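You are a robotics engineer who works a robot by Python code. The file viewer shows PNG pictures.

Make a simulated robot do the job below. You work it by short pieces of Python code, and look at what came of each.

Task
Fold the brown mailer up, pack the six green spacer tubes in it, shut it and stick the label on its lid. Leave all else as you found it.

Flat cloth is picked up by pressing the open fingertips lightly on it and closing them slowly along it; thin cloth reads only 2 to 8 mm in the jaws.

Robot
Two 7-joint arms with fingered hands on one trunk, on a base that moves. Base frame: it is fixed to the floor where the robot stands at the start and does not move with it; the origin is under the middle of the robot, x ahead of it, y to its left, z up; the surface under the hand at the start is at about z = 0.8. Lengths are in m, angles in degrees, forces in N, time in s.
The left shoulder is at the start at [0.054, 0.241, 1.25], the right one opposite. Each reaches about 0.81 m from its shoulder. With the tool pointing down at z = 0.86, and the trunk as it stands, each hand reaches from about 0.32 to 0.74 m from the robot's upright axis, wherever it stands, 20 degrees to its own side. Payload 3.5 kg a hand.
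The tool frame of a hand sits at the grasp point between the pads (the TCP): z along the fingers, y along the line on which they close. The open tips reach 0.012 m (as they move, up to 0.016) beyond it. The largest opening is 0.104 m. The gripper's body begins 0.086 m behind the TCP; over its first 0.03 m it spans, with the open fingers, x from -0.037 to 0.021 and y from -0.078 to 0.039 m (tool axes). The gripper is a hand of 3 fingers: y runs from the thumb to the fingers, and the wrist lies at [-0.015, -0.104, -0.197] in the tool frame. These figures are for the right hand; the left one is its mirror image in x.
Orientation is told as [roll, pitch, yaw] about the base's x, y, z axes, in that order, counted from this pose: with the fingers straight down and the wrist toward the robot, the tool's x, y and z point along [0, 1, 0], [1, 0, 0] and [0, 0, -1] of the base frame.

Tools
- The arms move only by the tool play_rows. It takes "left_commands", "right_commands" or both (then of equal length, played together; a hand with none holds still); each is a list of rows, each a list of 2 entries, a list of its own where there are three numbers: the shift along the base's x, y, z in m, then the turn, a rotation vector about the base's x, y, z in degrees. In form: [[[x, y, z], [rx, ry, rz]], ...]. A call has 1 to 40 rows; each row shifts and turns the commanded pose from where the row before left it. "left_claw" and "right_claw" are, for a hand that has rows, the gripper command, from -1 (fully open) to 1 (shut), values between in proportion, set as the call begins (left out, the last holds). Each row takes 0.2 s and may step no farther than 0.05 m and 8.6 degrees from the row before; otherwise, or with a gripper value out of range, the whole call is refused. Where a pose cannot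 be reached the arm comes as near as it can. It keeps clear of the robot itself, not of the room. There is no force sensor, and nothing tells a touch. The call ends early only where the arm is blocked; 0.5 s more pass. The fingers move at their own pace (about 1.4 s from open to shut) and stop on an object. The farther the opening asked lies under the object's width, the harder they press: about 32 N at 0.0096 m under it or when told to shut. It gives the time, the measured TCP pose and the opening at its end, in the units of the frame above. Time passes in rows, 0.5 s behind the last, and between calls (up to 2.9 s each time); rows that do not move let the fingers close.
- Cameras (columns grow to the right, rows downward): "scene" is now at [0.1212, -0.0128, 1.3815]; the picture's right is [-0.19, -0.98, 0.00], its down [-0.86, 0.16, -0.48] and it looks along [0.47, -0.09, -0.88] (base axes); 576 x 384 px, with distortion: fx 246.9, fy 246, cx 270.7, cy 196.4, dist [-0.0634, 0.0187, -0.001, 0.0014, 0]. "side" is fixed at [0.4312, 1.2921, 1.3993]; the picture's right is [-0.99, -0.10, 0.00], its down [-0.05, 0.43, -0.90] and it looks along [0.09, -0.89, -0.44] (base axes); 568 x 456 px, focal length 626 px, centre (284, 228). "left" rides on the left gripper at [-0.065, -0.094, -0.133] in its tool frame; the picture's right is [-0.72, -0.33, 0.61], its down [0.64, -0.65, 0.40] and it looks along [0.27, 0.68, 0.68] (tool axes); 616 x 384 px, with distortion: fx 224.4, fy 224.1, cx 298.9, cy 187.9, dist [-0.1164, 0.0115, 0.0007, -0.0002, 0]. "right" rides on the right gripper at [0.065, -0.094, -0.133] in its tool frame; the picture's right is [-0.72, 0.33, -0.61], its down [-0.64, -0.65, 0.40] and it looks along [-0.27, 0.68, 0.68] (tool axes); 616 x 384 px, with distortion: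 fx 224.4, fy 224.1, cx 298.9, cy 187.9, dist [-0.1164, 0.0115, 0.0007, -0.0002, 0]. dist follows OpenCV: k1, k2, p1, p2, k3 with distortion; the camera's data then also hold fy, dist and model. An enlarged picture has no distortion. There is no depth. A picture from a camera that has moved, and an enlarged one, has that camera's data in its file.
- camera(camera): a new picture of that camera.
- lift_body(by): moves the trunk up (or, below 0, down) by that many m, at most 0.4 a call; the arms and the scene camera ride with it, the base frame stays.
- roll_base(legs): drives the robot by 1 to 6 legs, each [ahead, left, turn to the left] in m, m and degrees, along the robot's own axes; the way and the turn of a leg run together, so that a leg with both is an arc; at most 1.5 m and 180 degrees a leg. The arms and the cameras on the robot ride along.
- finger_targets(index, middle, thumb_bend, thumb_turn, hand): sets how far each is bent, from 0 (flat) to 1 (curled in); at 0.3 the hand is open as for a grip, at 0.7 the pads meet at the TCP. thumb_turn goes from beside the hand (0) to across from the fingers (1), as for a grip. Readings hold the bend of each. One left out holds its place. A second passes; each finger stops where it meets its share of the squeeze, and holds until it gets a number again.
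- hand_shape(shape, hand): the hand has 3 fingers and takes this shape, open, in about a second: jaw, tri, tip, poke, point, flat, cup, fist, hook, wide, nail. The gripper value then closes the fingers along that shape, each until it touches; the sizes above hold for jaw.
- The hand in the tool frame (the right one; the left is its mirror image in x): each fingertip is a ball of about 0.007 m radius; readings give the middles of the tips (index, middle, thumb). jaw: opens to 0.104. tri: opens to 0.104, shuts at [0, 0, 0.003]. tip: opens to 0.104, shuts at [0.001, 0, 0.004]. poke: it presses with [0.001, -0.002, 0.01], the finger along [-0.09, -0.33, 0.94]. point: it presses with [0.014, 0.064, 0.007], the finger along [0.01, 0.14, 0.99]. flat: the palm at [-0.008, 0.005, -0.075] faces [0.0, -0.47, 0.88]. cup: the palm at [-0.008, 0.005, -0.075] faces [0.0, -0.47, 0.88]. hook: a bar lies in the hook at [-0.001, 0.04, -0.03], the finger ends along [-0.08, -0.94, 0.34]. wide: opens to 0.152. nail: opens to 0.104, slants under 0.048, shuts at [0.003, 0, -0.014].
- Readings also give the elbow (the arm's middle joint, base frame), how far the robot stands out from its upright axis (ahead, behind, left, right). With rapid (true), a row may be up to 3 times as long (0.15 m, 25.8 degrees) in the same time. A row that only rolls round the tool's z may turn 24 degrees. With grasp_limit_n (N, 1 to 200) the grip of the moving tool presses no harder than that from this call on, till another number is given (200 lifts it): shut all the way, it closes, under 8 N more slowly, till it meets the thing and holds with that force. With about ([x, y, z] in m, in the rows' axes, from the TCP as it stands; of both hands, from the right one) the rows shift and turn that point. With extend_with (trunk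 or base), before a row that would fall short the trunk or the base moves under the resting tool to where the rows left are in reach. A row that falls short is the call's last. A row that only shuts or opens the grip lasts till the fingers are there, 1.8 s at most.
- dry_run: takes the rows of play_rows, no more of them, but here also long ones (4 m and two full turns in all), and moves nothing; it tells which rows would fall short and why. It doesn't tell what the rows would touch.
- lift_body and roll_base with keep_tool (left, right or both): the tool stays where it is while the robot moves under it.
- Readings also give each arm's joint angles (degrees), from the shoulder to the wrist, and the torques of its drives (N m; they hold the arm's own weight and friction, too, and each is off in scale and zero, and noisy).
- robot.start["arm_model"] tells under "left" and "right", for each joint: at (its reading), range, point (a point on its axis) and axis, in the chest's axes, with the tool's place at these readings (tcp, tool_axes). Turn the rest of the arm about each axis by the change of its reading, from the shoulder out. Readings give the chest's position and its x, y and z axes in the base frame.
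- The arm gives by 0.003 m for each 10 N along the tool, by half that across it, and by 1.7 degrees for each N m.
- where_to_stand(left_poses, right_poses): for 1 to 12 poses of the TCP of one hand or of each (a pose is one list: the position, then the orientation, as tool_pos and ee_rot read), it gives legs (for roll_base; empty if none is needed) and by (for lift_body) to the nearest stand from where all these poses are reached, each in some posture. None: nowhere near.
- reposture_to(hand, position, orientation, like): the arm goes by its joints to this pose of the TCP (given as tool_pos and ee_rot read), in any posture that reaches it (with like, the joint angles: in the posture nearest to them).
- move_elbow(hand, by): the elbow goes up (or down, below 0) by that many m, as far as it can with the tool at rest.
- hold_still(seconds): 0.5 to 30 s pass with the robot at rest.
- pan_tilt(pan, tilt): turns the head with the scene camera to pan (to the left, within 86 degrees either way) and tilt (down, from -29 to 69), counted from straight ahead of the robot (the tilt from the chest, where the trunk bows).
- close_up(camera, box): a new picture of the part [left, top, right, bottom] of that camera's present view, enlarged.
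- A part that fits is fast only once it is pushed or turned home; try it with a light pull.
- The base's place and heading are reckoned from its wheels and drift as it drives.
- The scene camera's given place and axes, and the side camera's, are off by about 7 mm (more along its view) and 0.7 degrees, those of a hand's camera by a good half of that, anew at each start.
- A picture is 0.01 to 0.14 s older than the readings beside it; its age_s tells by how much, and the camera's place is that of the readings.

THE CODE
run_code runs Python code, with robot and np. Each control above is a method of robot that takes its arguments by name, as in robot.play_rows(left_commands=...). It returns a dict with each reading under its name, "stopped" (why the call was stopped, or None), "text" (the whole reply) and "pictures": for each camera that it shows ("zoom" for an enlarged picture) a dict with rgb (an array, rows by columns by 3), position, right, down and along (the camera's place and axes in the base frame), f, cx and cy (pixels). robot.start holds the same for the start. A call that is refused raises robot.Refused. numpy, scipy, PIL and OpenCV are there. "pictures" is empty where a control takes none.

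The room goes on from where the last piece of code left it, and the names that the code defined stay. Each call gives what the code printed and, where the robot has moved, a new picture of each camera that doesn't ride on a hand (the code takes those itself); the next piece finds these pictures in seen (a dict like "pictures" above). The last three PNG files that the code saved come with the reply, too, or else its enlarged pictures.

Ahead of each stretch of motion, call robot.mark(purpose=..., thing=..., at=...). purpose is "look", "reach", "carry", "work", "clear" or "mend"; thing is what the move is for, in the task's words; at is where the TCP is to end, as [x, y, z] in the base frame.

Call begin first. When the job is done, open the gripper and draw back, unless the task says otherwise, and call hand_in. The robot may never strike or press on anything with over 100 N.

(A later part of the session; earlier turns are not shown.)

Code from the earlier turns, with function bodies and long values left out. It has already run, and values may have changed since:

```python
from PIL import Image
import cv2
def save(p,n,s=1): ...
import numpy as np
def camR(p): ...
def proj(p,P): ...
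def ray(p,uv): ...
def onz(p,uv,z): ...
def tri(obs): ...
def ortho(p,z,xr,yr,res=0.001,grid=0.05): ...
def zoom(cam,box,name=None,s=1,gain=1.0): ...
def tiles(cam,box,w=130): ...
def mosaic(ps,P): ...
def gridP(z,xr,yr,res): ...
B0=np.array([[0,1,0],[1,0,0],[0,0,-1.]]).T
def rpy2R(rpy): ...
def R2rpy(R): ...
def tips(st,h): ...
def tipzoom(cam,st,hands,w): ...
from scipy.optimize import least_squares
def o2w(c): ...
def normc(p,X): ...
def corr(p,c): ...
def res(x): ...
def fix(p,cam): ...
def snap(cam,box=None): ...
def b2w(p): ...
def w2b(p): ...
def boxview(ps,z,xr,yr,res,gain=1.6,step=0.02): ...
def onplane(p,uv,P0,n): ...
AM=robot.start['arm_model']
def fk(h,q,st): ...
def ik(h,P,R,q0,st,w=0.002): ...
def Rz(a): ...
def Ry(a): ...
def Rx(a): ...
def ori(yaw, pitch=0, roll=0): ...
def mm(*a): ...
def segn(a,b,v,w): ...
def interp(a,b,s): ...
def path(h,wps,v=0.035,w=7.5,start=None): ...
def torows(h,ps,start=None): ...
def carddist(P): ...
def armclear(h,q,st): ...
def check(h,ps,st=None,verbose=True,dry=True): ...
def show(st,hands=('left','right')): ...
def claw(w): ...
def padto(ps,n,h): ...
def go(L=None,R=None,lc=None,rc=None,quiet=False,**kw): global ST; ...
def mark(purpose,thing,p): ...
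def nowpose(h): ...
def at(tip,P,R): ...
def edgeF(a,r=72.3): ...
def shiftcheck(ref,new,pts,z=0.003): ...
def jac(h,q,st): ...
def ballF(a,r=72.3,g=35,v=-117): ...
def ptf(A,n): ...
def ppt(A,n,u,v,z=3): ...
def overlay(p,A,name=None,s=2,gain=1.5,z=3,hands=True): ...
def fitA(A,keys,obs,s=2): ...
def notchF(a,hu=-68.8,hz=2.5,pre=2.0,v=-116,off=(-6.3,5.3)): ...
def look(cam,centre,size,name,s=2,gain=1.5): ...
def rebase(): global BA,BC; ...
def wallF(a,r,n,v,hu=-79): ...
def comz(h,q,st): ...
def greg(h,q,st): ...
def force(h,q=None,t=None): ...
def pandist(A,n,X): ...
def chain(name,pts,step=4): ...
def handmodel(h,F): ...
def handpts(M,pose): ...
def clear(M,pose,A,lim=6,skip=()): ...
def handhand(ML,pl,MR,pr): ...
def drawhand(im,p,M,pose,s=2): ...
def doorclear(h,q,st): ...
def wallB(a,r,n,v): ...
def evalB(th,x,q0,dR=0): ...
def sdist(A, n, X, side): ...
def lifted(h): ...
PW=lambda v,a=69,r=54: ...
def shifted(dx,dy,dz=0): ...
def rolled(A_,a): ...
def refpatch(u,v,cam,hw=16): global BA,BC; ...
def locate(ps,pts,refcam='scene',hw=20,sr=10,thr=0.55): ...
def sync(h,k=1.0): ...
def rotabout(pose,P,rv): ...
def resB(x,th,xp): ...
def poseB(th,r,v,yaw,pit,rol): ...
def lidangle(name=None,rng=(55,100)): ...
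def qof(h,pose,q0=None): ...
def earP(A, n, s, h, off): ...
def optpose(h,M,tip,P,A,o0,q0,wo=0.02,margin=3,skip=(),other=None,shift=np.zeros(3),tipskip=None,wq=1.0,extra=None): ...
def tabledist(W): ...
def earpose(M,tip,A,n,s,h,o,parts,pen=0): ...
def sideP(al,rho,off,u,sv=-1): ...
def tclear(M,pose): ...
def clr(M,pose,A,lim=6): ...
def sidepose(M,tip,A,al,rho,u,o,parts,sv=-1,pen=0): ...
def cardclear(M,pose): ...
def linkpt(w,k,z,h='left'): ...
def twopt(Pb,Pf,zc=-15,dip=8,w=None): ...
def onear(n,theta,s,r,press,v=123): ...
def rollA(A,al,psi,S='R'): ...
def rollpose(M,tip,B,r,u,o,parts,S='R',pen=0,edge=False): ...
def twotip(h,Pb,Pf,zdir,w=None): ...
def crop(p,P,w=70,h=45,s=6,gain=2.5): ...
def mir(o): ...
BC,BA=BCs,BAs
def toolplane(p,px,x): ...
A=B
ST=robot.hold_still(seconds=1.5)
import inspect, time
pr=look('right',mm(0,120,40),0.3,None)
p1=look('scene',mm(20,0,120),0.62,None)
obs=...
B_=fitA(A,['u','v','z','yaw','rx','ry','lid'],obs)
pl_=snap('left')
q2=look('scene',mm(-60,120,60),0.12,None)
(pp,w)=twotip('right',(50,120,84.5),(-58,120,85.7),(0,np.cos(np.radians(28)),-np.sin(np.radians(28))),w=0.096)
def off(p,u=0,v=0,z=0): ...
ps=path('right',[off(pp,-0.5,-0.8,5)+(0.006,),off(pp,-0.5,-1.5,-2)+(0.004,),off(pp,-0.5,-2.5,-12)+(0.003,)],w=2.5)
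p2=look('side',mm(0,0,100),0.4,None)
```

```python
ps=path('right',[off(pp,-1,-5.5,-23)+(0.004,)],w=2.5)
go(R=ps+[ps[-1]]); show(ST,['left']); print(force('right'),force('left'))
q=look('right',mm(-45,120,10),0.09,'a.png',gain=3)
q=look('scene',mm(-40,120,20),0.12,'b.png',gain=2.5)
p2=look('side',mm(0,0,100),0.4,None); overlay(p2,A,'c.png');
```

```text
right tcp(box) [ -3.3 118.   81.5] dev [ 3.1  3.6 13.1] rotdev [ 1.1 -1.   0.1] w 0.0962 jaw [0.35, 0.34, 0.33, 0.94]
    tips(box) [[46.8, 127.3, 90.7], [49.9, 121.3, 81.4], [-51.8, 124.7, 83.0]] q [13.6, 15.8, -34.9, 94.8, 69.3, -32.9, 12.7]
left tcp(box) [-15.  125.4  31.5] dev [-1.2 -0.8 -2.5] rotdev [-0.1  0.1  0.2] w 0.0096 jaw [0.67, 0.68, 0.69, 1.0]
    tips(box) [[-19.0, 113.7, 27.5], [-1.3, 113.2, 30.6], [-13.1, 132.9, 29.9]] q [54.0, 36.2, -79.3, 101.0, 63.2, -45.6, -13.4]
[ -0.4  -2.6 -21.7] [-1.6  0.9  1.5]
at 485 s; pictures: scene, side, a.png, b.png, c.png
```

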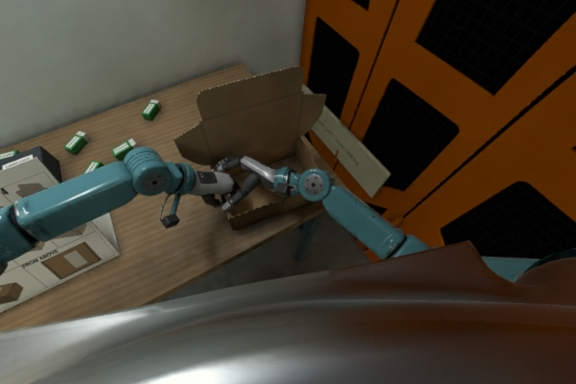

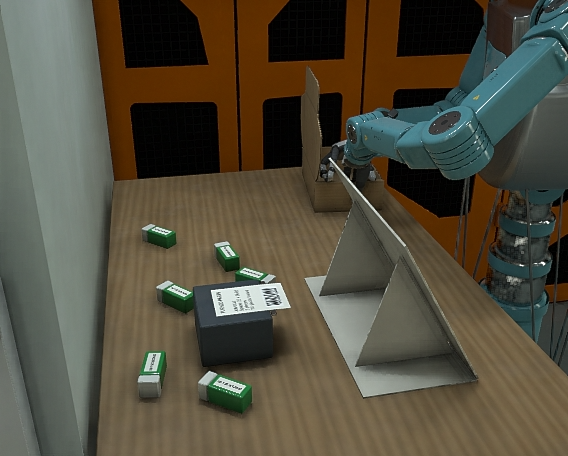

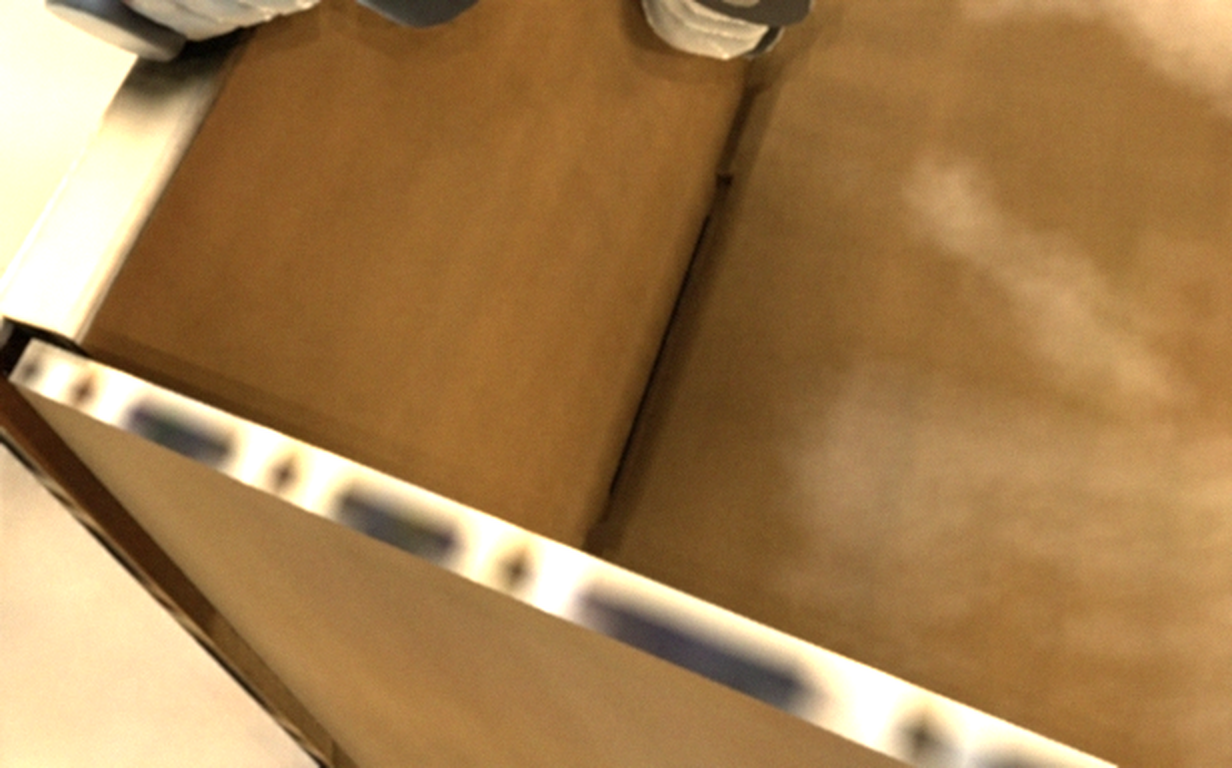

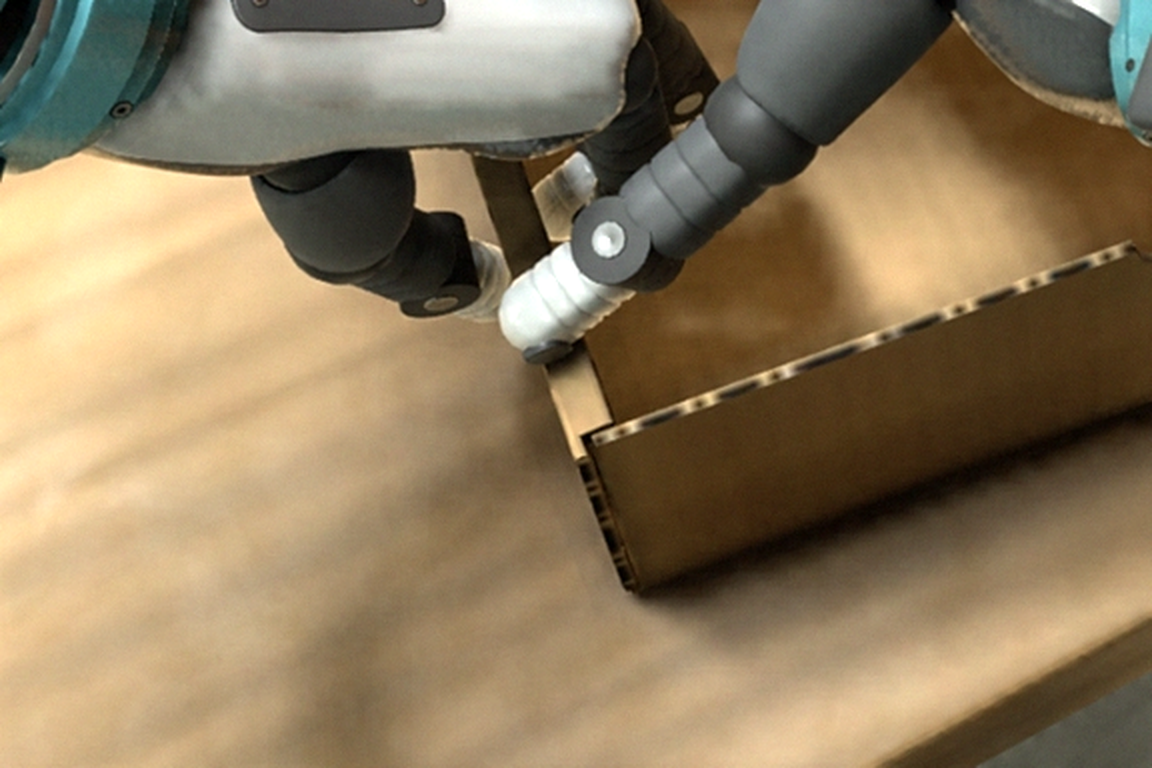

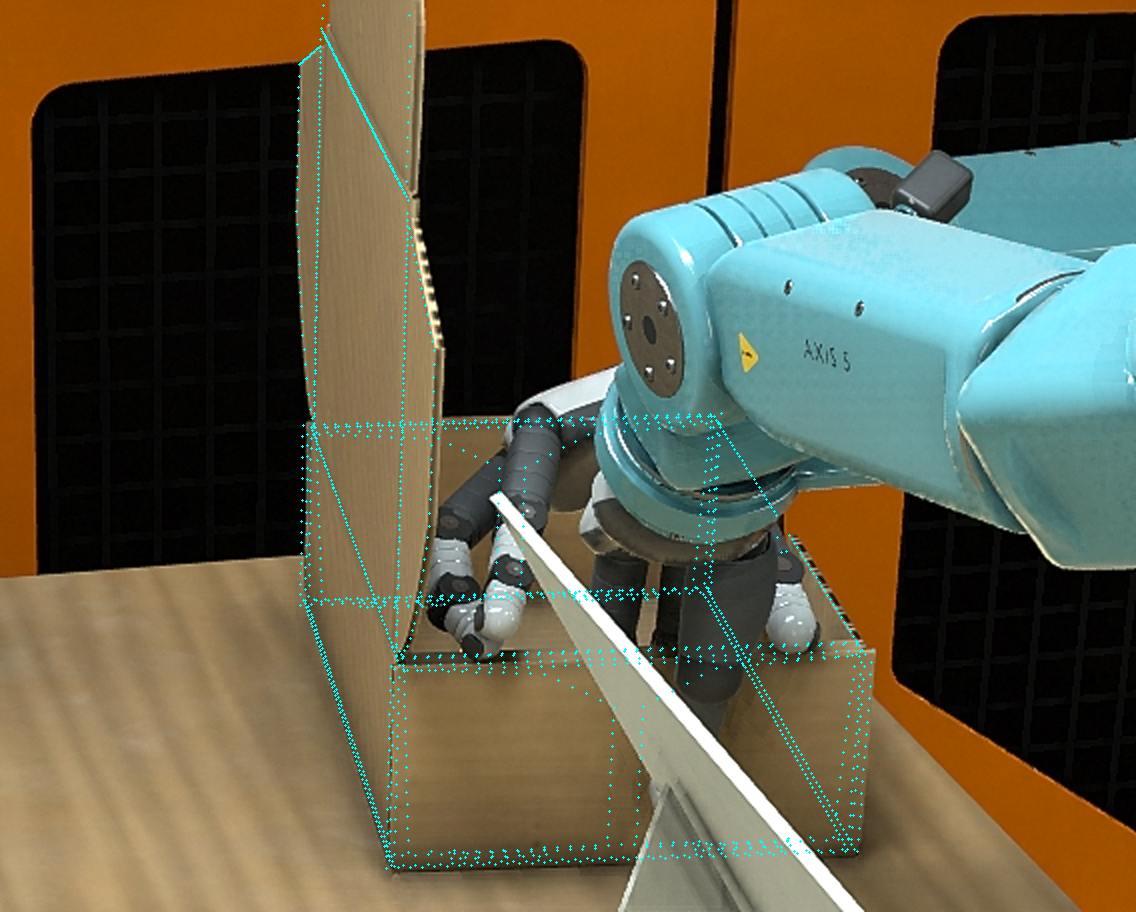

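```python
print({k:v for k,v in ST.items() if k not in ('pictures','text')})
print(ST['text'])
am=robot.start['arm_model']; print(am['left'])
s_=snap('side'); Image.fromarray(s_['rgb']).resize((1136,912),Image.LANCZOS).save('a.png')
z1=snap('side',[110,200,330,430]); Image.fromarray(z1['rgb']).resize((z1['rgb'].shape[1]*2,z1['rgb'].shape[0]*2),Image.LANCZOS).save('b.png')
pl_=snap('left'); Image.fromarray(pl_['rgb']).resize((1232,768),Image.LANCZOS).save('c.png')
```

```text
{'stopped': None, 't': 485.4, 'left_tool_pos': [0.4065, -0.0552, 0.8315], 'left_ee_rot': [-0.1, -0.1, -73.9], 'left_gripper_width': 0.0096, 'left_shape': 'jaw', 'left_bend': [0.67, 0.68, 0.69, 1.0], 'left_fingertips': [[-0.005, 0.0113, 0.004], [0.0126, 0.0132, 0.0009], [0.0025, -0.0073, 0.0016]], 'left_joint angles': [54.0, 36.2, -79.3, 101.0, 63.2, -45.6, -13.4], 'left_joint torques': [8.53, 0.76, 3.19, 2.5, 0.4, 0.32, 0.0], 'left_elbow': [0.2513, 0.2875, 1.0826], 'right_tool_pos': [0.4194, -0.0601, 0.8815], 'right_ee_rot': [62.7, -6.1, 13.3], 'right_gripper_width': 0.0962, 'right_shape': 'jaw', 'right_bend': [0.35, 0.34, 0.33, 0.94], 'right_fingertips': [[0.0069, 0.0511, 0.0051], [-0.0044, 0.053, 0.004], [0.0097, -0.0478, 0.0043]], 'right_joint angles': [13.6, 15.8, -34.9, 94.8, 69.3, -32.9, 12.7], 'right_joint torques': [-0.84, 6.9, 0.07, -3.86, -2.87, -1.58, -0.88], 'right_elbow': [0.119, -0.4147, 0.9617], "right joints allow a turn about the tool's z of": [90.0, 0.0], 'trunk travel left (down, up)': [-0.346, 0.408], 'robot x, y, heading': [0.0003, -0.1084, -0.2], 'stands out': [0.501, 0.24, 0.463, 0.378], 'chest position': [0.033, -0.1087, 1.252], 'chest axes': [[0.9957, -0.0012, -0.0922], [0.0012, 1.0, 0.0002], [0.0922, -0.0003, 0.9957]], 'head pan, tilt': [-10.7, 61.4]}
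t: 485.4
left_tool_pos: [0.4065, -0.0552, 0.8315]
left_ee_rot: [-0.1, -0.1, -73.9]
left_gripper_width: 0.0096
left_shape: jaw
left_bend: [0.67, 0.68, 0.69, 1.0]
left_fingertips: [[-0.005, 0.0113, 0.004], [0.0126, 0.0132, 0.0009], [0.0025, -0.0073, 0.0016]]
left_joint angles: [54.0, 36.2, -79.3, 101.0, 63.2, -45.6, -13.4]
left_joint torques: [8.53, 0.76, 3.19, 2.5, 0.4, 0.32, 0.0]
left_elbow: [0.2513, 0.2875, 1.0826]
right_tool_pos: [0.4194, -0.0601, 0.8815]
right_ee_rot: [62.7, -6.1, 13.3]
right_gripper_width: 0.0962
right_shape: jaw
right_bend: [0.35, 0.34, 0.33, 0.94]
right_fingertips: [[0.0069, 0.0511, 0.0051], [-0.0044, 0.053, 0.004], [0.0097, -0.0478, 0.0043]]
right_joint angles: [13.6, 15.8, -34.9, 94.8, 69.3, -32.9, 12.7]
right_joint torques: [-0.84, 6.9, 0.07, -3.86, -2.87, -1.58, -0.88]
right_elbow: [0.119, -0.4147, 0.9617]
right joints allow a turn about the tool's z of: [90.0, 0.0]
trunk travel left (down, up): [-0.346, 0.408]
robot x, y, heading: [0.0003, -0.1084, -0.2]
stands out: [0.501, 0.24, 0.463, 0.378]
chest position: [0.033, -0.1087, 1.252]
chest axes: [[0.9957, -0.0012, -0.0922], [0.0012, 1.0, 0.0002], [0.0922, -0.0003, 0.9957]]
head pan, tilt: [-10.7, 61.4]
{'at': [22.07, -2.27, -32.94, 131.66, -14.02, -114.87, 24.73], 'range': [[-66.0, 170.0], [-23.0, 147.0], [-147.0, 147.0], [2.0, 144.0], [-164.0, 164.0], [-115.0, 115.0], [-172.0, 172.0]], 'point': [[0.02, 0.1735, 0.0], [0.02, 0.2405, 0.0], [0.054, 0.2369, -0.0838], [0.1553, 0.213, -0.2697], [0.2071, 0.1679, -0.206], [0.2687, 0.0961, -0.0421], [0.3058, 0.0961, -0.0827]], 'axis': [[0.0, -1.0, 0.0], [0.9268, 0.0, 0.3757], [-0.3754, 0.0396, 0.926], [-0.5164, -0.8386, -0.1735], [-0.3256, 0.3796, -0.866], [-0.3092, -0.9083, -0.2819], [-0.6737, -0.0001, 0.739]], 'slides': [False, False, False, False, False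, False, False], 'tcp': [0.3911, 0.081, -0.2287], 'tool_axes': [[0.0, 1.0, 0.0001], [0.9956, 0.0, 0.0933], [0.0933, 0.0001, -0.9956]]}
at 485 s; pictures: a.png, b.png, c.png
```

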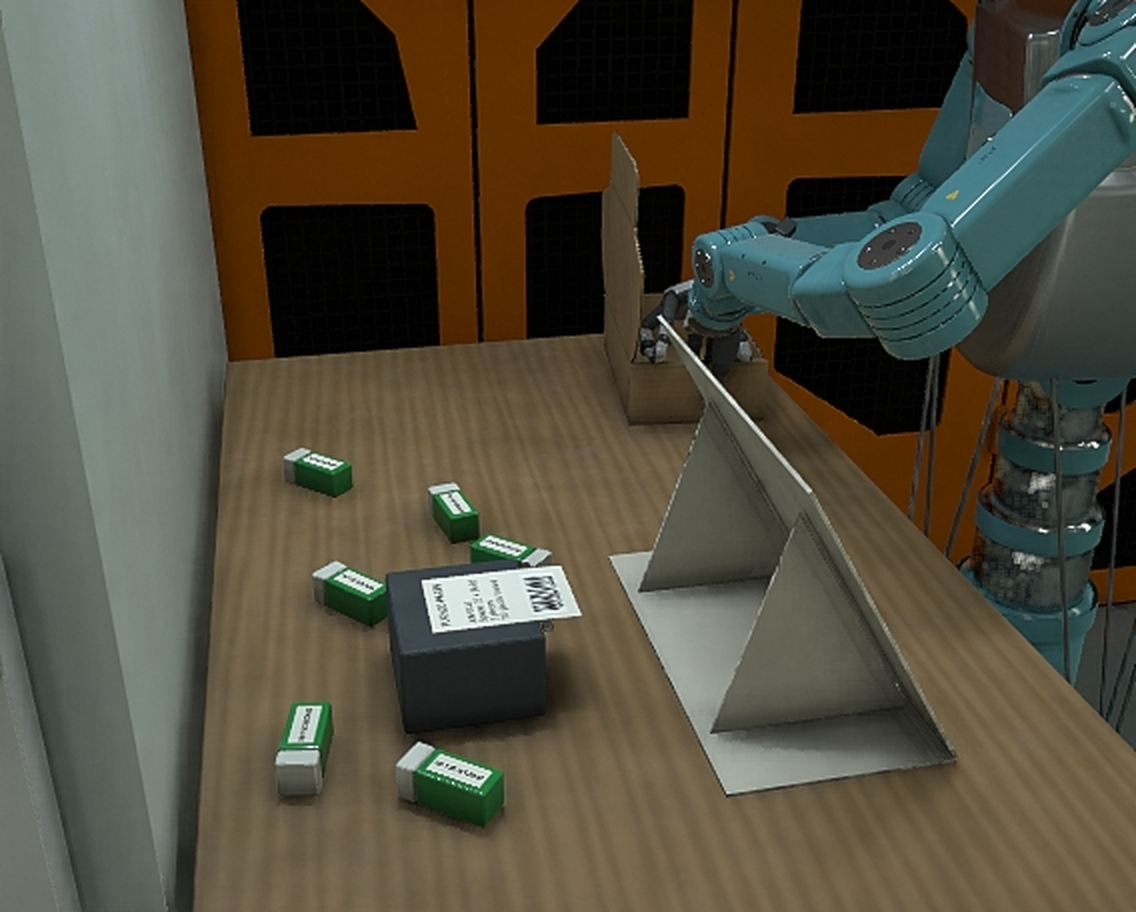

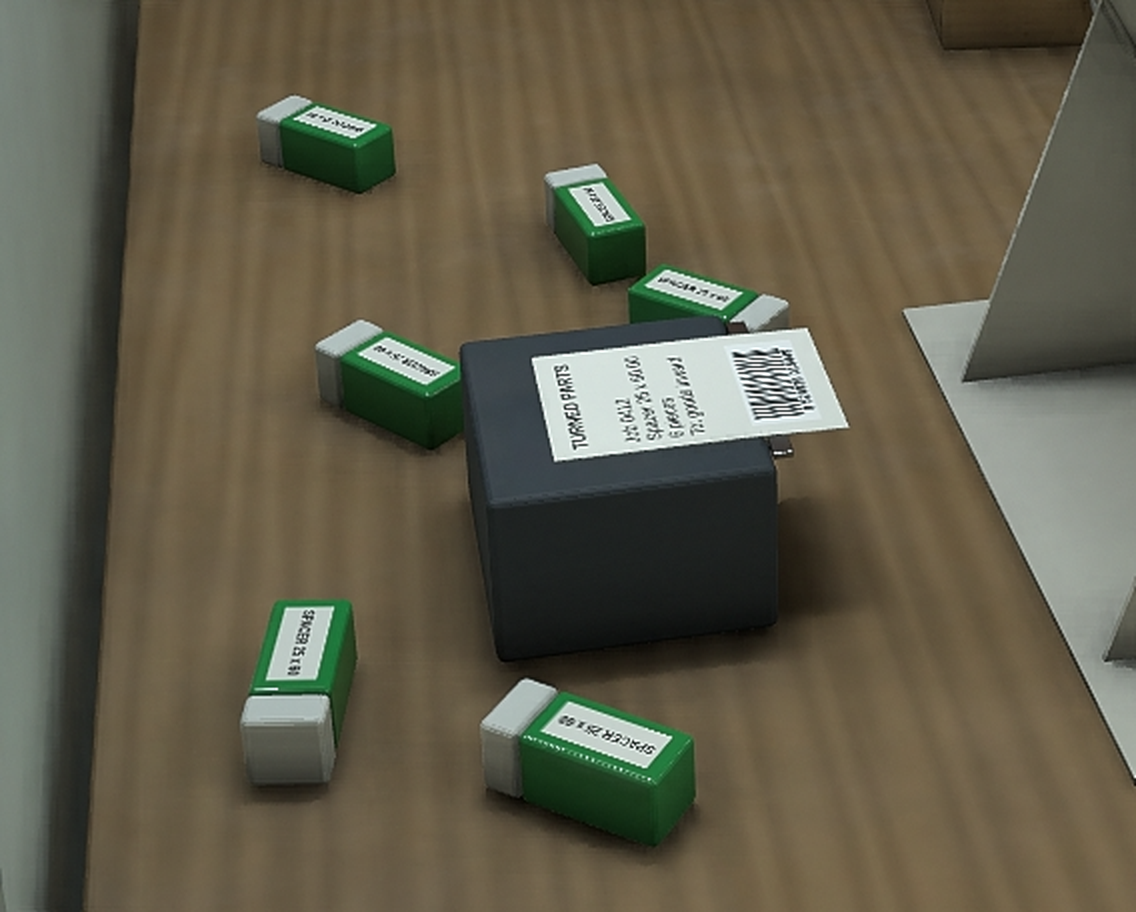

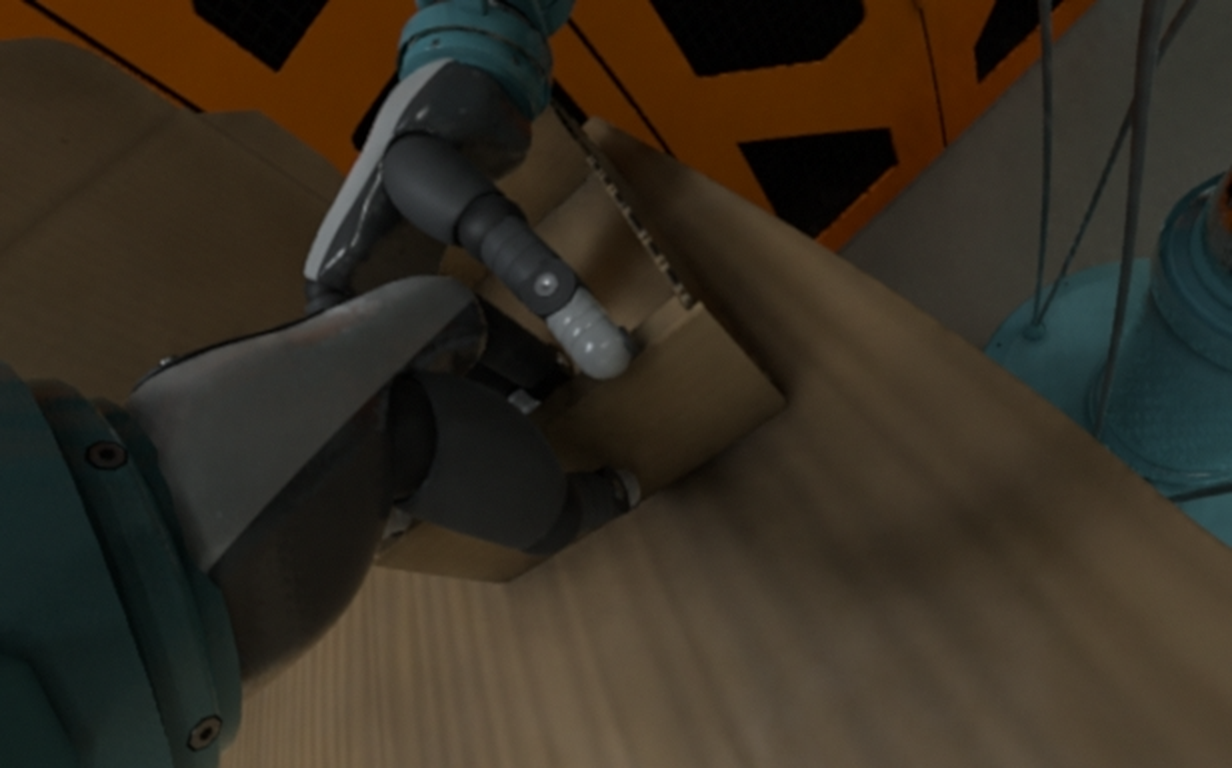

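```python
def px2(uv,s=2): return (np.array(uv,float)+.5)/s-.5
# tube frame: a along the tube toward the cap, b to its left, c up;  corners given as signs
TOBS={1:[((1,-1,1),(294,95)),((1,1,1),(257,111)),((1,1,0),(262,160)),((-1,-1,1),(392,124)),((-1,1,1),(355,146)),((-1,1,0),(360,193)),((-1,-1,0),(396,172))],
2:[((1,1,1),(545,171)),((1,-1,1),(601,163)),((-1,1,1),(589,236)),((-1,-1,1),(646,227)),((-1,1,0),(591,285)),((-1,-1,0),(645,273))],
3:[((-1,1,1),(664,264)),((-1,-1,1),(628,290)),((1,1,1),(789,298)),((1,-1,1),(752,326))],
4:[((1,-1,1),(358,319)),((1,1,1),(314,345)),((1,1,0),(320,398)),((-1,1,1),(426,398)),((-1,1,0),(431,449))],
5:[((1,-1,1),(240,716)),((1,1,1),(330,716)),((1,-1,0),(248,783)),((1,1,0),(331,783)),((-1,-1,1),(273,601)),((-1,1,1),(351,600)),((-1,1,0),(356,655))],
6:[((-1,-1,1),(695,737)),((-1,1,1),(655,783)),((-1,1,0),(655,846)),((-1,-1,0),(694,800)),((1,-1,1),(524,678)),((1,1,1),(480,721)),((1,1,0),(486,786))]}
T0={1:(0.83,0.15,-30),2:(0.66,0.24,-60),3:(0.58,0.33,150),4:(0.72,0.38,-40),5:(0.70,0.60,90),6:(0.58,0.61,-30)}
def tcorner(t,sg,L,W): return np.array([t[0],t[1],0.8])+Rz(t[2])@np.array([sg[0]*L/2,sg[1]*W/2,sg[2]*W])
def f(x):
    o=[]
    for k in TOBS:
        for sg,uv in TOBS[k]: o+=list(proj(z1,tcorner(x[3*k-3:3*k],sg,x[18],x[19]))-px2(uv))
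    return np.array(o)
r=least_squares(f,np.r_[np.ravel([T0[k] for k in T0]),0.065,0.03]); print(r.x[18:],np.abs(r.fun).max(),r.fun.std())
TUBE={k:r.x[3*k-3:3*k].copy() for k in TOBS}; TL,TW=r.x[18:]
TA=18.2
def w2t(p): return Rz(-TA)[:len(p),:len(p)]@np.array(p)
def t2w(p): return Rz(TA)[:len(p),:len(p)]@np.array(p)
for k in TUBE: print(k,TUBE[k].round(4),w2t(TUBE[k][:2]).round(3),round(TUBE[k][2]-TA))
DO=[((1,-1,1),(459,343)),((-1,-1,1),(726,316)),((-1,1,1),(777,478)),((1,1,1),(490,510)),((1,1,0),(498,661)),((-1,1,0),(777,625))]
f=lambda x: np.concatenate([proj(z1,np.array([x[0],x[1],0.8])+Rz(x[2])@np.array([s[0]*x[3]/2,s[1]*x[4]/2,s[2]*x[5]]))-px2(uv) for s,uv in DO])
r=least_squares(f,[0.62,0.47,0,0.1,0.1,0.07]); DISP=r.x; print(DISP.round(4),r.fun.round(1),w2t(DISP[:2]))
LAB=np.array([onz(z1,px2(uv),0.8+DISP[5]+0.001) for uv in [(532,357),(807,328),(849,427),(554,461)]]); print(LAB.round(4),np.linalg.norm(LAB-np.roll(LAB,1,0),axis=1))
sc=look('scene',np.array([0.72,0.27,0.81]),0.5,None)
im=cv2.resize(np.clip(sc['rgb']*1.5,0,255).astype(np.uint8),None,fx=2,fy=2,interpolation=cv2.INTER_CUBIC)
def drawbox(im,p,t,L,W,H,s=2,col=(255,0,255)):
    C=[np.array([t[0],t[1],0.8])+Rz(t[2])@np.array([a*L/2,b*W/2,c*H]) for c in (0,1) for a,b in ((1,1),(1,-1),(-1,-1),(-1,1))]
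    for i,j in [(0,1),(1,2),(2,3),(3,0),(4,5),(5,6),(6,7),(7,4),(0,4),(1,5),(2,6),(3,7)]:
        for q in (proj(p,np.linspace(C[i],C[j],12))+.5)*s-.5:
            if np.all(np.abs(q)<5000): cv2.circle(im,(int(round(q[0])),int(round(q[1]))),1,col,-1)
for k in TUBE: drawbox(im,sc,TUBE[k],TL,TW,TW)
drawbox(im,sc,DISP,*DISP[3:]); Image.fromarray(im).save('a.png')
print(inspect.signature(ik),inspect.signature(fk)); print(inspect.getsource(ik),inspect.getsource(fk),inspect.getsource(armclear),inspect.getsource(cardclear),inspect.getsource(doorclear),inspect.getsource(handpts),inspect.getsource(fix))
```

```text
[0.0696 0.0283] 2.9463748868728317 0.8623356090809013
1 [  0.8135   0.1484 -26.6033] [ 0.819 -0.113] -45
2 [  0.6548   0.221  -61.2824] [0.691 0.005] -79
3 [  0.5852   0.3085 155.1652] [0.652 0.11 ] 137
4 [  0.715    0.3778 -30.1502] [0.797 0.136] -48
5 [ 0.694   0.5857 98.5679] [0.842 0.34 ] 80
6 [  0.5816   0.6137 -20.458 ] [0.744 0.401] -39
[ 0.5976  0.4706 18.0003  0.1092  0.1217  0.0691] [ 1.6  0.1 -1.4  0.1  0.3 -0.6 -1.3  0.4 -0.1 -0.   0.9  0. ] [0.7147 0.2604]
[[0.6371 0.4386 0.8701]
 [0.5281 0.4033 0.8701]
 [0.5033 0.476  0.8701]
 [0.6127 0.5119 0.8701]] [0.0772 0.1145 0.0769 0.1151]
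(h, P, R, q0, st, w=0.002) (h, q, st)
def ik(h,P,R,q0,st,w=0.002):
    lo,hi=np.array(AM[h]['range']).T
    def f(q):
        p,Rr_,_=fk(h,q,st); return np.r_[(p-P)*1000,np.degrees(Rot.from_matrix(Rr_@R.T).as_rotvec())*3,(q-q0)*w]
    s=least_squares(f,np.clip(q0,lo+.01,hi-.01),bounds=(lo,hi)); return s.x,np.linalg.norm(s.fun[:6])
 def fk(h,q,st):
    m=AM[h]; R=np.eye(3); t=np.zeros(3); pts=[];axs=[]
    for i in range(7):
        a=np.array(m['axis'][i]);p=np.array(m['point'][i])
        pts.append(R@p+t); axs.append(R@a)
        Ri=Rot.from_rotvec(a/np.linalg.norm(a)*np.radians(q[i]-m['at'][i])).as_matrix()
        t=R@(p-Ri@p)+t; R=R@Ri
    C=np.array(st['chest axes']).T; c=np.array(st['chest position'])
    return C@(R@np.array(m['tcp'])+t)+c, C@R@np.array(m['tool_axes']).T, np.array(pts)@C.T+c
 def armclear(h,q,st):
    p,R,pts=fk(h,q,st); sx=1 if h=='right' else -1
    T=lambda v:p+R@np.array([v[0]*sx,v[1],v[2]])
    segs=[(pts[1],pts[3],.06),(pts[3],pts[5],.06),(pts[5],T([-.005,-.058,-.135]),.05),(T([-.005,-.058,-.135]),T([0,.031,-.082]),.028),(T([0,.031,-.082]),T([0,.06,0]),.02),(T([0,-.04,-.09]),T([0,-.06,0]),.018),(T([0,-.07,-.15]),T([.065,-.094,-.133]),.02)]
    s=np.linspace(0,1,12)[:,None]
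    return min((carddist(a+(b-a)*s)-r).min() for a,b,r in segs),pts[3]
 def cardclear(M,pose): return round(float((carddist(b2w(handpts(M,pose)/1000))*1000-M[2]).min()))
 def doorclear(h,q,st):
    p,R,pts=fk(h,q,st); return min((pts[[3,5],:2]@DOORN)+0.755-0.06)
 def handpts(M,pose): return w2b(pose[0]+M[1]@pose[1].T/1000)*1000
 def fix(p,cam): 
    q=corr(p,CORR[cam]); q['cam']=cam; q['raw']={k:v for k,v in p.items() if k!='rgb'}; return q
at 485 s; pictures: a.png
```

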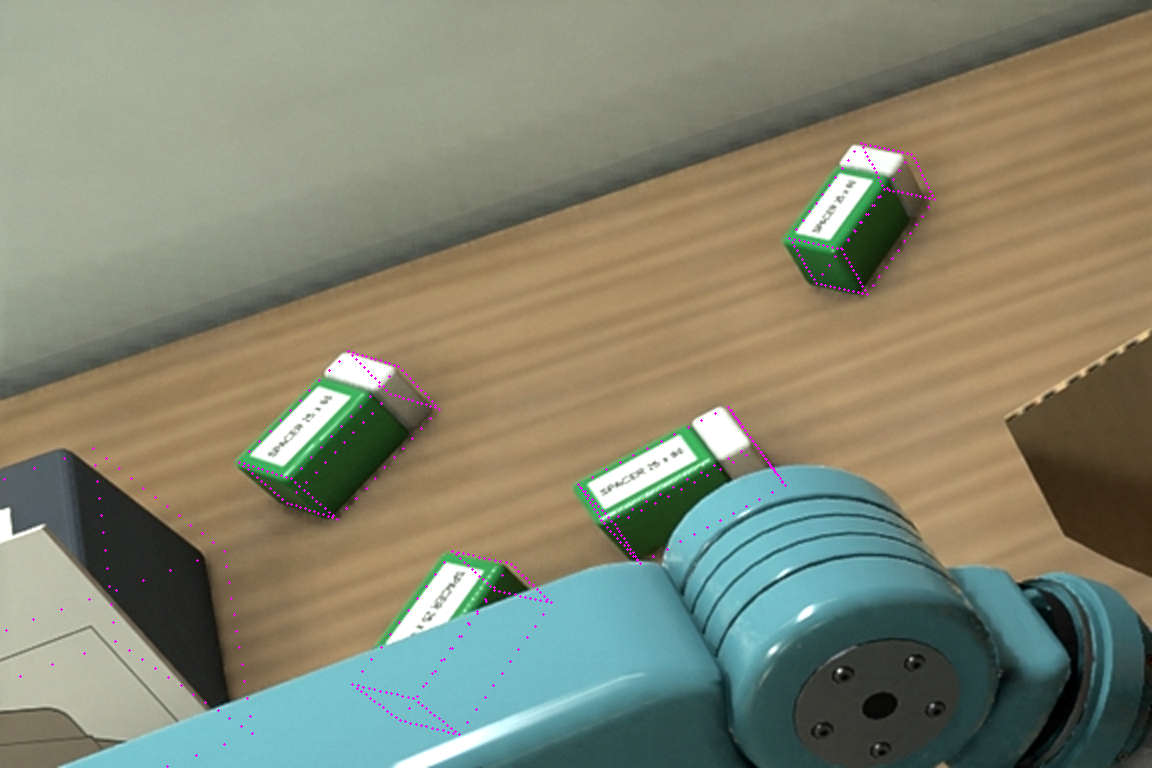

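```python
d=robot.dry_run(left_commands=[[[0,0,0.05],[0,0,0]]]); print(d)
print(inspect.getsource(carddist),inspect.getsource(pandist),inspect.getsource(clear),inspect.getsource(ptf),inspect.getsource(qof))
for k in TUBE:
    t=TUBE[k]; a=(t[2]+90)%180-90
    print(k,round(a),robot.where_to_stand(left_poses=[[t[0],t[1],0.82,0,0,a]])['text'][:200])
```

```text
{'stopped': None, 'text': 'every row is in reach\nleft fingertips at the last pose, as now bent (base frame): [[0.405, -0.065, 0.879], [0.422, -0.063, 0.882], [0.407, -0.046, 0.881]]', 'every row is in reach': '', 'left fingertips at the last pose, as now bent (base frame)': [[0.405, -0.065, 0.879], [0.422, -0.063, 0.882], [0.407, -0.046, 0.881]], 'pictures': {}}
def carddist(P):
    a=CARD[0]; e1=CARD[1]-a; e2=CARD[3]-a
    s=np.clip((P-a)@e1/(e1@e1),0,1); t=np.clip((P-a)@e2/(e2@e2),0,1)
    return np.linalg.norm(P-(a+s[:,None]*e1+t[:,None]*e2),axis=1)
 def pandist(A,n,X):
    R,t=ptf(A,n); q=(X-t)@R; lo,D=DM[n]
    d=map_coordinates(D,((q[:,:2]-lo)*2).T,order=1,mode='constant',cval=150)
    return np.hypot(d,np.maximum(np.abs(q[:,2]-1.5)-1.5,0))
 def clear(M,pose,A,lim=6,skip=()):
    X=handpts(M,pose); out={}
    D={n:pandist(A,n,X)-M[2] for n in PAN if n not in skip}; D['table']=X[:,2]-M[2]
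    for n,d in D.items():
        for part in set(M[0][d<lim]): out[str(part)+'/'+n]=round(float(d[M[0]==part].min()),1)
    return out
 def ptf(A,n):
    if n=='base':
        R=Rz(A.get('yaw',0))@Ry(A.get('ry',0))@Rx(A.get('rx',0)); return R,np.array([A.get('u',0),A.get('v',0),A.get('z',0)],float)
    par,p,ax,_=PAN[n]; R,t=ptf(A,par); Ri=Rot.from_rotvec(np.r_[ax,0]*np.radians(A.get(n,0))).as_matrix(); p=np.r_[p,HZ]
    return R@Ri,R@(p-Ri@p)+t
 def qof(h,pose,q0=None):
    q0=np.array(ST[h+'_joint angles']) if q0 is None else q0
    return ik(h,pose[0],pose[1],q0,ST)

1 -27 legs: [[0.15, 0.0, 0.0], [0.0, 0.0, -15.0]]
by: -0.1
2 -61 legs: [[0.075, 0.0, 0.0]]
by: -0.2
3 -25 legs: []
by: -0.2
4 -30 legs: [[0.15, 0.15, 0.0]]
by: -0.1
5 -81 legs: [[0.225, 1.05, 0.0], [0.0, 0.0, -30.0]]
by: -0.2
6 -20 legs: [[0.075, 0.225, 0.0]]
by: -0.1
at 485 s; pictures: scene, side
```

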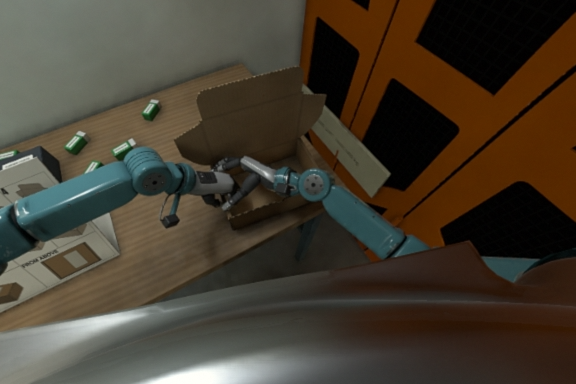

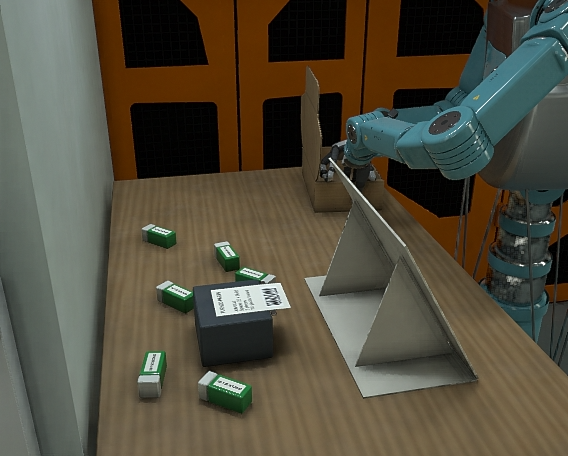

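```python
_AX={h:np.array(AM[h]['axis'])/np.linalg.norm(AM[h]['axis'],axis=1)[:,None] for h in('left','right')}
_PT={h:np.array(AM[h]['point']) for h in _AX}; _AT={h:np.array(AM[h]['at']) for h in _AX}
_K={h:np.array([[[0,-a[2],a[1]],[a[2],0,-a[0]],[-a[1],a[0],0]] for a in _AX[h]]) for h in _AX}; _K2={h:_K[h]@_K[h] for h in _AX}
_TCP={h:np.array(AM[h]['tcp']) for h in _AX}; _TA={h:np.array(AM[h]['tool_axes']).T for h in _AX}
for h in _TA: U,_,V=np.linalg.svd(_TA[h]); _TA[h]=U@V
I3=np.eye(3)
def fk(h,q,st):
    a=np.radians(np.asarray(q)-_AT[h]); Ri=I3+np.sin(a)[:,None,None]*_K[h]+(1-np.cos(a))[:,None,None]*_K2[h]
    R=np.array(st['chest axes']).T; t=np.array(st['chest position']); pts=np.empty((7,3))
    for i in range(7):
        p=_PT[h][i]; pts[i]=R@p+t; R=R@Ri[i]; t=pts[i]-R@p
    return R@_TCP[h]+t,R@_TA[h],pts
def stand(x,y,hd,lift=0):
    C=Rz(hd)@Ry(5.3); return {'chest axes':C.T,'chest position':np.array([x,y,1.252+lift])+Rz(hd)@np.array([0.033,0,0])}
def tstand(tu,tv,hd,lift=0): x,y=t2w([tu,tv]); return stand(x,y,hd+TA,lift)
def boxd(P,t,L,W,H,z0=0.8):
    q=(P-np.array([t[0],t[1],z0+H/2]))@Rz(t[2]); d=np.abs(q)-np.array([L,W,H])/2
    return np.linalg.norm(np.maximum(d,0),axis=1)+np.minimum(d.max(1),0)
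_s=np.linspace(0,1,7)[:,None]
def armpts(h,q,st):
    p,R,pts=fk(h,q,st); P=np.r_[pts[1]+(pts[3]-pts[1])*_s,pts[3]+(pts[5]-pts[3])*_s]
    return p,R,pts,P,np.r_[np.full(7,0.056),0.056,np.full(6,0.05)]
HM={h:{w:handmodel(h,w) for w in (0.01,0.03,0.05,0.07,0.09,0.104)} for h in('left','right')}
def thin(M,k=3): return M[0][::k],M[1][::k],M[2][::k]
LABC=LAB.mean(0); LABT=(LABC[0],LABC[1],18.0)
def obst(P,skip=(),tubes=None):
    D={'card':carddist(P),'disp':np.minimum(boxd(P,DISP,*DISP[3:]),boxd(P,LABT,0.115,0.077,0.002,0.869)),'wall':0.93-(P@Rz(TA))[:,0]}
    for k in (TUBE if tubes is None else tubes):
        if k not in skip: D['T%d'%k]=boxd(P,TUBE[k],TL,TW,TW)
    return D
LO={h:np.array(AM[h]['range'])[:,0] for h in _AX}; HI={h:np.array(AM[h]['range'])[:,1] for h in _AX}
def tori(yaw,pitch=0,roll=0): return Rz(TA+yaw)@Ry(-pitch)@Rx(roll)@B0
def rerr(R1,R2):
    E=R1@R2.T; return np.degrees(np.array([E[2,1]-E[1,2],E[0,2]-E[2,0],E[1,0]-E[0,1]])/2), 3-np.trace(E)
def solvegrasp(k,yaw,end,st,q0,h='left'):
    M=thin(HM[h][0.09 if end else 0.05]); G=np.r_[TUBE[k][:2],0.82]
    def f(x):
        p,R,pts,P,r=armpts(h,x[:7],st); e,tr=rerr(R,tori(yaw,x[7],x[8])); X=p+M[1]@R.T/1000
        Da=obst(P,tubes=()); Dh=obst(X,skip=(k,))
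        ca=min((d-r).min() for d in Da.values()); ch=min((d-M[2]/1000).min() for d in Dh.values())
        return np.r_[(p-G)*1000,e*3,tr*50,x[7]*(0.25 if end else 0.12),x[8]*0.08,max(0,0.05-ca)*400,max(0,0.012-ch)*1000,max(0,30-x[3])*0.5,np.maximum(0,LO[h]+12-x[:7]),np.maximum(0,x[:7]-HI[h]+12),(x[2]+50)*0.02],ca,ch
    s=least_squares(lambda x:f(x)[0],np.r_[q0,5,0],max_nfev=40); _,ca,ch=f(s.x)
    return s.cost,s.x,ca,ch,np.linalg.norm(s.fun[:3])
def bestgrasp(k,st,h='left'):
    a=TUBE[k][2]-TA; out=[]
    for j in range(4):
        yaw=(a+90*j+180)%360-180
        if not -110<yaw<70: continue
        out.append((solvegrasp(k,yaw,j%2==0,st,np.array([60,20,-50,50,40,-30,0.]),h),round(yaw),'end' if j%2==0 else 'width'))
    return sorted(out,key=lambda o:o[0][0])
t0=time.time()
for S in [(0.04,-0.1,-40,0),(0.04,0.0,-55,0),(0.04,0.15,-60,0.03)]:
    st=tstand(*S); print(S)
    for k in TUBE:
        for (c,x,ca,ch,e),yaw,ty in bestgrasp(k,st)[:2]: print('  ',k,yaw,ty,'cost %.0f'%c,x.round(0),'clear %.3f %.3f err %.1f'%(ca,ch,e))
print(time.time()-t0)
```

```text
(0.04, -0.1, -40, 0)
   1 -45 end cost 0 [ 65.  42. -77.  30. 106. -33. -33.  -0.   1.] clear 0.050 0.052 err 0.0
   1 45 width cost 0 [ 61.  27. -54.  30.  19. -67. 100.   0.  -8.] clear 0.082 0.070 err 0.2
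   2 -79 end cost 0 [ 60.  72. -91.  65. 144. -39. -82.  -0.  -3.] clear 0.050 0.016 err 0.0
   2 11 width cost 1 [  88.   66. -125.   93.   43.  -57.  104.   -5.    7.] clear 0.050 0.069 err 0.0
   3 -43 end cost 19 [ 14.  83. -43.  80. 102. -40. -15. -20.  -6.] clear 0.041 0.017 err 1.0
   3 47 width cost 20000 [  42.   75.  -65.   68.  110.  -68. -112.    0.    0.] clear 0.050 0.043 err 0.0
   4 42 width cost 0 [ 60.  66. -87.  58.  52. -55.  96.  -2.   1.] clear 0.050 0.049 err 0.0
   4 -48 end cost 1 [ 56.  72. -91.  46. 148. -27. -73.  -2.   9.] clear 0.050 0.017 err 0.2
   5 -10 width cost 86 [  62.   63. -136.   25.   66.   -6.   55.    3.   35.] clear 0.027 0.010 err 8.4
   5 -100 end cost 1055 [ 37.  72. -85.  25.   7.  30. -16. -45.  53.] clear 0.020 -0.016 err 30.1
   6 51 width cost 17 [ 44.  75. -91.  34.  81. -37.  70.   0.   9.] clear 0.037 0.032 err 1.9
   6 -39 end cost 209 [ 14.  85. -72.  51.  76.   2. -13. -16.  42.] clear 0.010 0.003 err 7.3
(0.04, 0.0, -55, 0)
   1 -45 end cost 0 [ 54.  58. -68.  47.  88. -28.  -6.   0.   0.] clear 0.050 0.052 err 0.0
   1 45 width cost 20000 [  53.   59.  -68.   52.   99.  -36. -111.    0.   -0.] clear 0.050 0.084 err 0.0
   2 -79 end cost 0 [  8.  86. -46.  85. 133. -17. -68.  -1.   5.] clear 0.065 0.016 err 0.1
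   2 11 width cost 1 [ 28.  79. -55.  96.  47. -61.  96. -13.   1.] clear 0.049 0.069 err 0.1
   3 -43 end cost 1 [-34. 104. -42.  90.  75.  31.  45.  -2. -15.] clear 0.050 0.022 err 0.1
   3 47 width cost 20000 [  9.  93. -50. 101.  80. -40. -65.  -0.  -0.] clear 0.052 0.043 err 0.0
   4 -48 end cost 0 [ 10.  85. -55.  58.  -6.  22.  96.   1.   2.] clear 0.081 0.016 err 0.3
   4 42 width cost 20000 [   4.   89.  -50.   75.  124.  -14. -131.   -0.   -0.] clear 0.078 0.032 err 0.0
   5 -10 width cost 1 [-12.  82. -43.  44. 106.  -2.   6.   4.  17.] clear 0.061 0.017 err 0.1
   5 -100 end cost 530 [ 10.  82. -84.  43.  62.  24. -51. -47.  55.] clear 0.051 -0.015 err 11.7
   6 -39 end cost 1 [-36.  86. -58.  45.  69.  41.  46.  -3.  15.] clear 0.049 0.025 err 0.1
   6 51 width cost 20000 [-44.  91. -50.  53.  52.  38. -32.  -0.   0.] clear 0.060 0.016 err 0.0
(0.04, 0.15, -60, 0.03)
   1 -45 end cost 5 [  68.   37. -112.   29.   48.  -15.   59.    9.   14.] clear 0.050 0.057 err 0.5
   1 45 width cost 20001 [  67.   39. -110.   30.  129.  -11. -117.   -0.   -0.] clear 0.050 0.063 err 0.1
   2 -79 end cost 0 [ 27.  68. -50.  73. 103. -27. -40.   0.   0.] clear 0.060 0.016 err 0.0
   2 11 width cost 1 [ 54.  60. -78.  79.  45. -69. 101. -10.   3.] clear 0.050 0.069 err 0.0
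   3 -43 end cost 1 [ 10.  87. -61.  93. 138.   4. -26.  -2. -15.] clear 0.049 0.022 err 0.1
   3 47 width cost 20000 [ 21.  77. -50.  94.  71. -47. -59.   0.   0.] clear 0.052 0.043 err 0.0
   4 -48 end cost 0 [ 19.  74. -50.  59. 121. -17. -35.  -0.   0.] clear 0.084 0.017 err 0.0
   4 42 width cost 20000 [ 20.  75. -50.  72.  77. -27. -89.   0.   0.] clear 0.077 0.033 err 0.0
   5 -10 width cost 0 [ -2.  80. -49.  46. 152.  -8. -28.  -0.   0.] clear 0.089 0.029 err 0.0
   5 -100 end cost 22 [  11.   72.  -47.   26.  152.  -44. -138.  -22.   27.] clear 0.076 0.010 err 1.6
   6 -39 end cost 0 [-35.  87. -50.  56.  67.  39.  53.   0.   0.] clear 0.076 0.027 err 0.0
   6 51 width cost 20000 [-22.  93. -50.  65.  -9.  24.  28.  -0.  -0.] clear 0.110 0.012 err 0.0
9.56278657913208
at 485 s; pictures: none, as the robot has not moved
```

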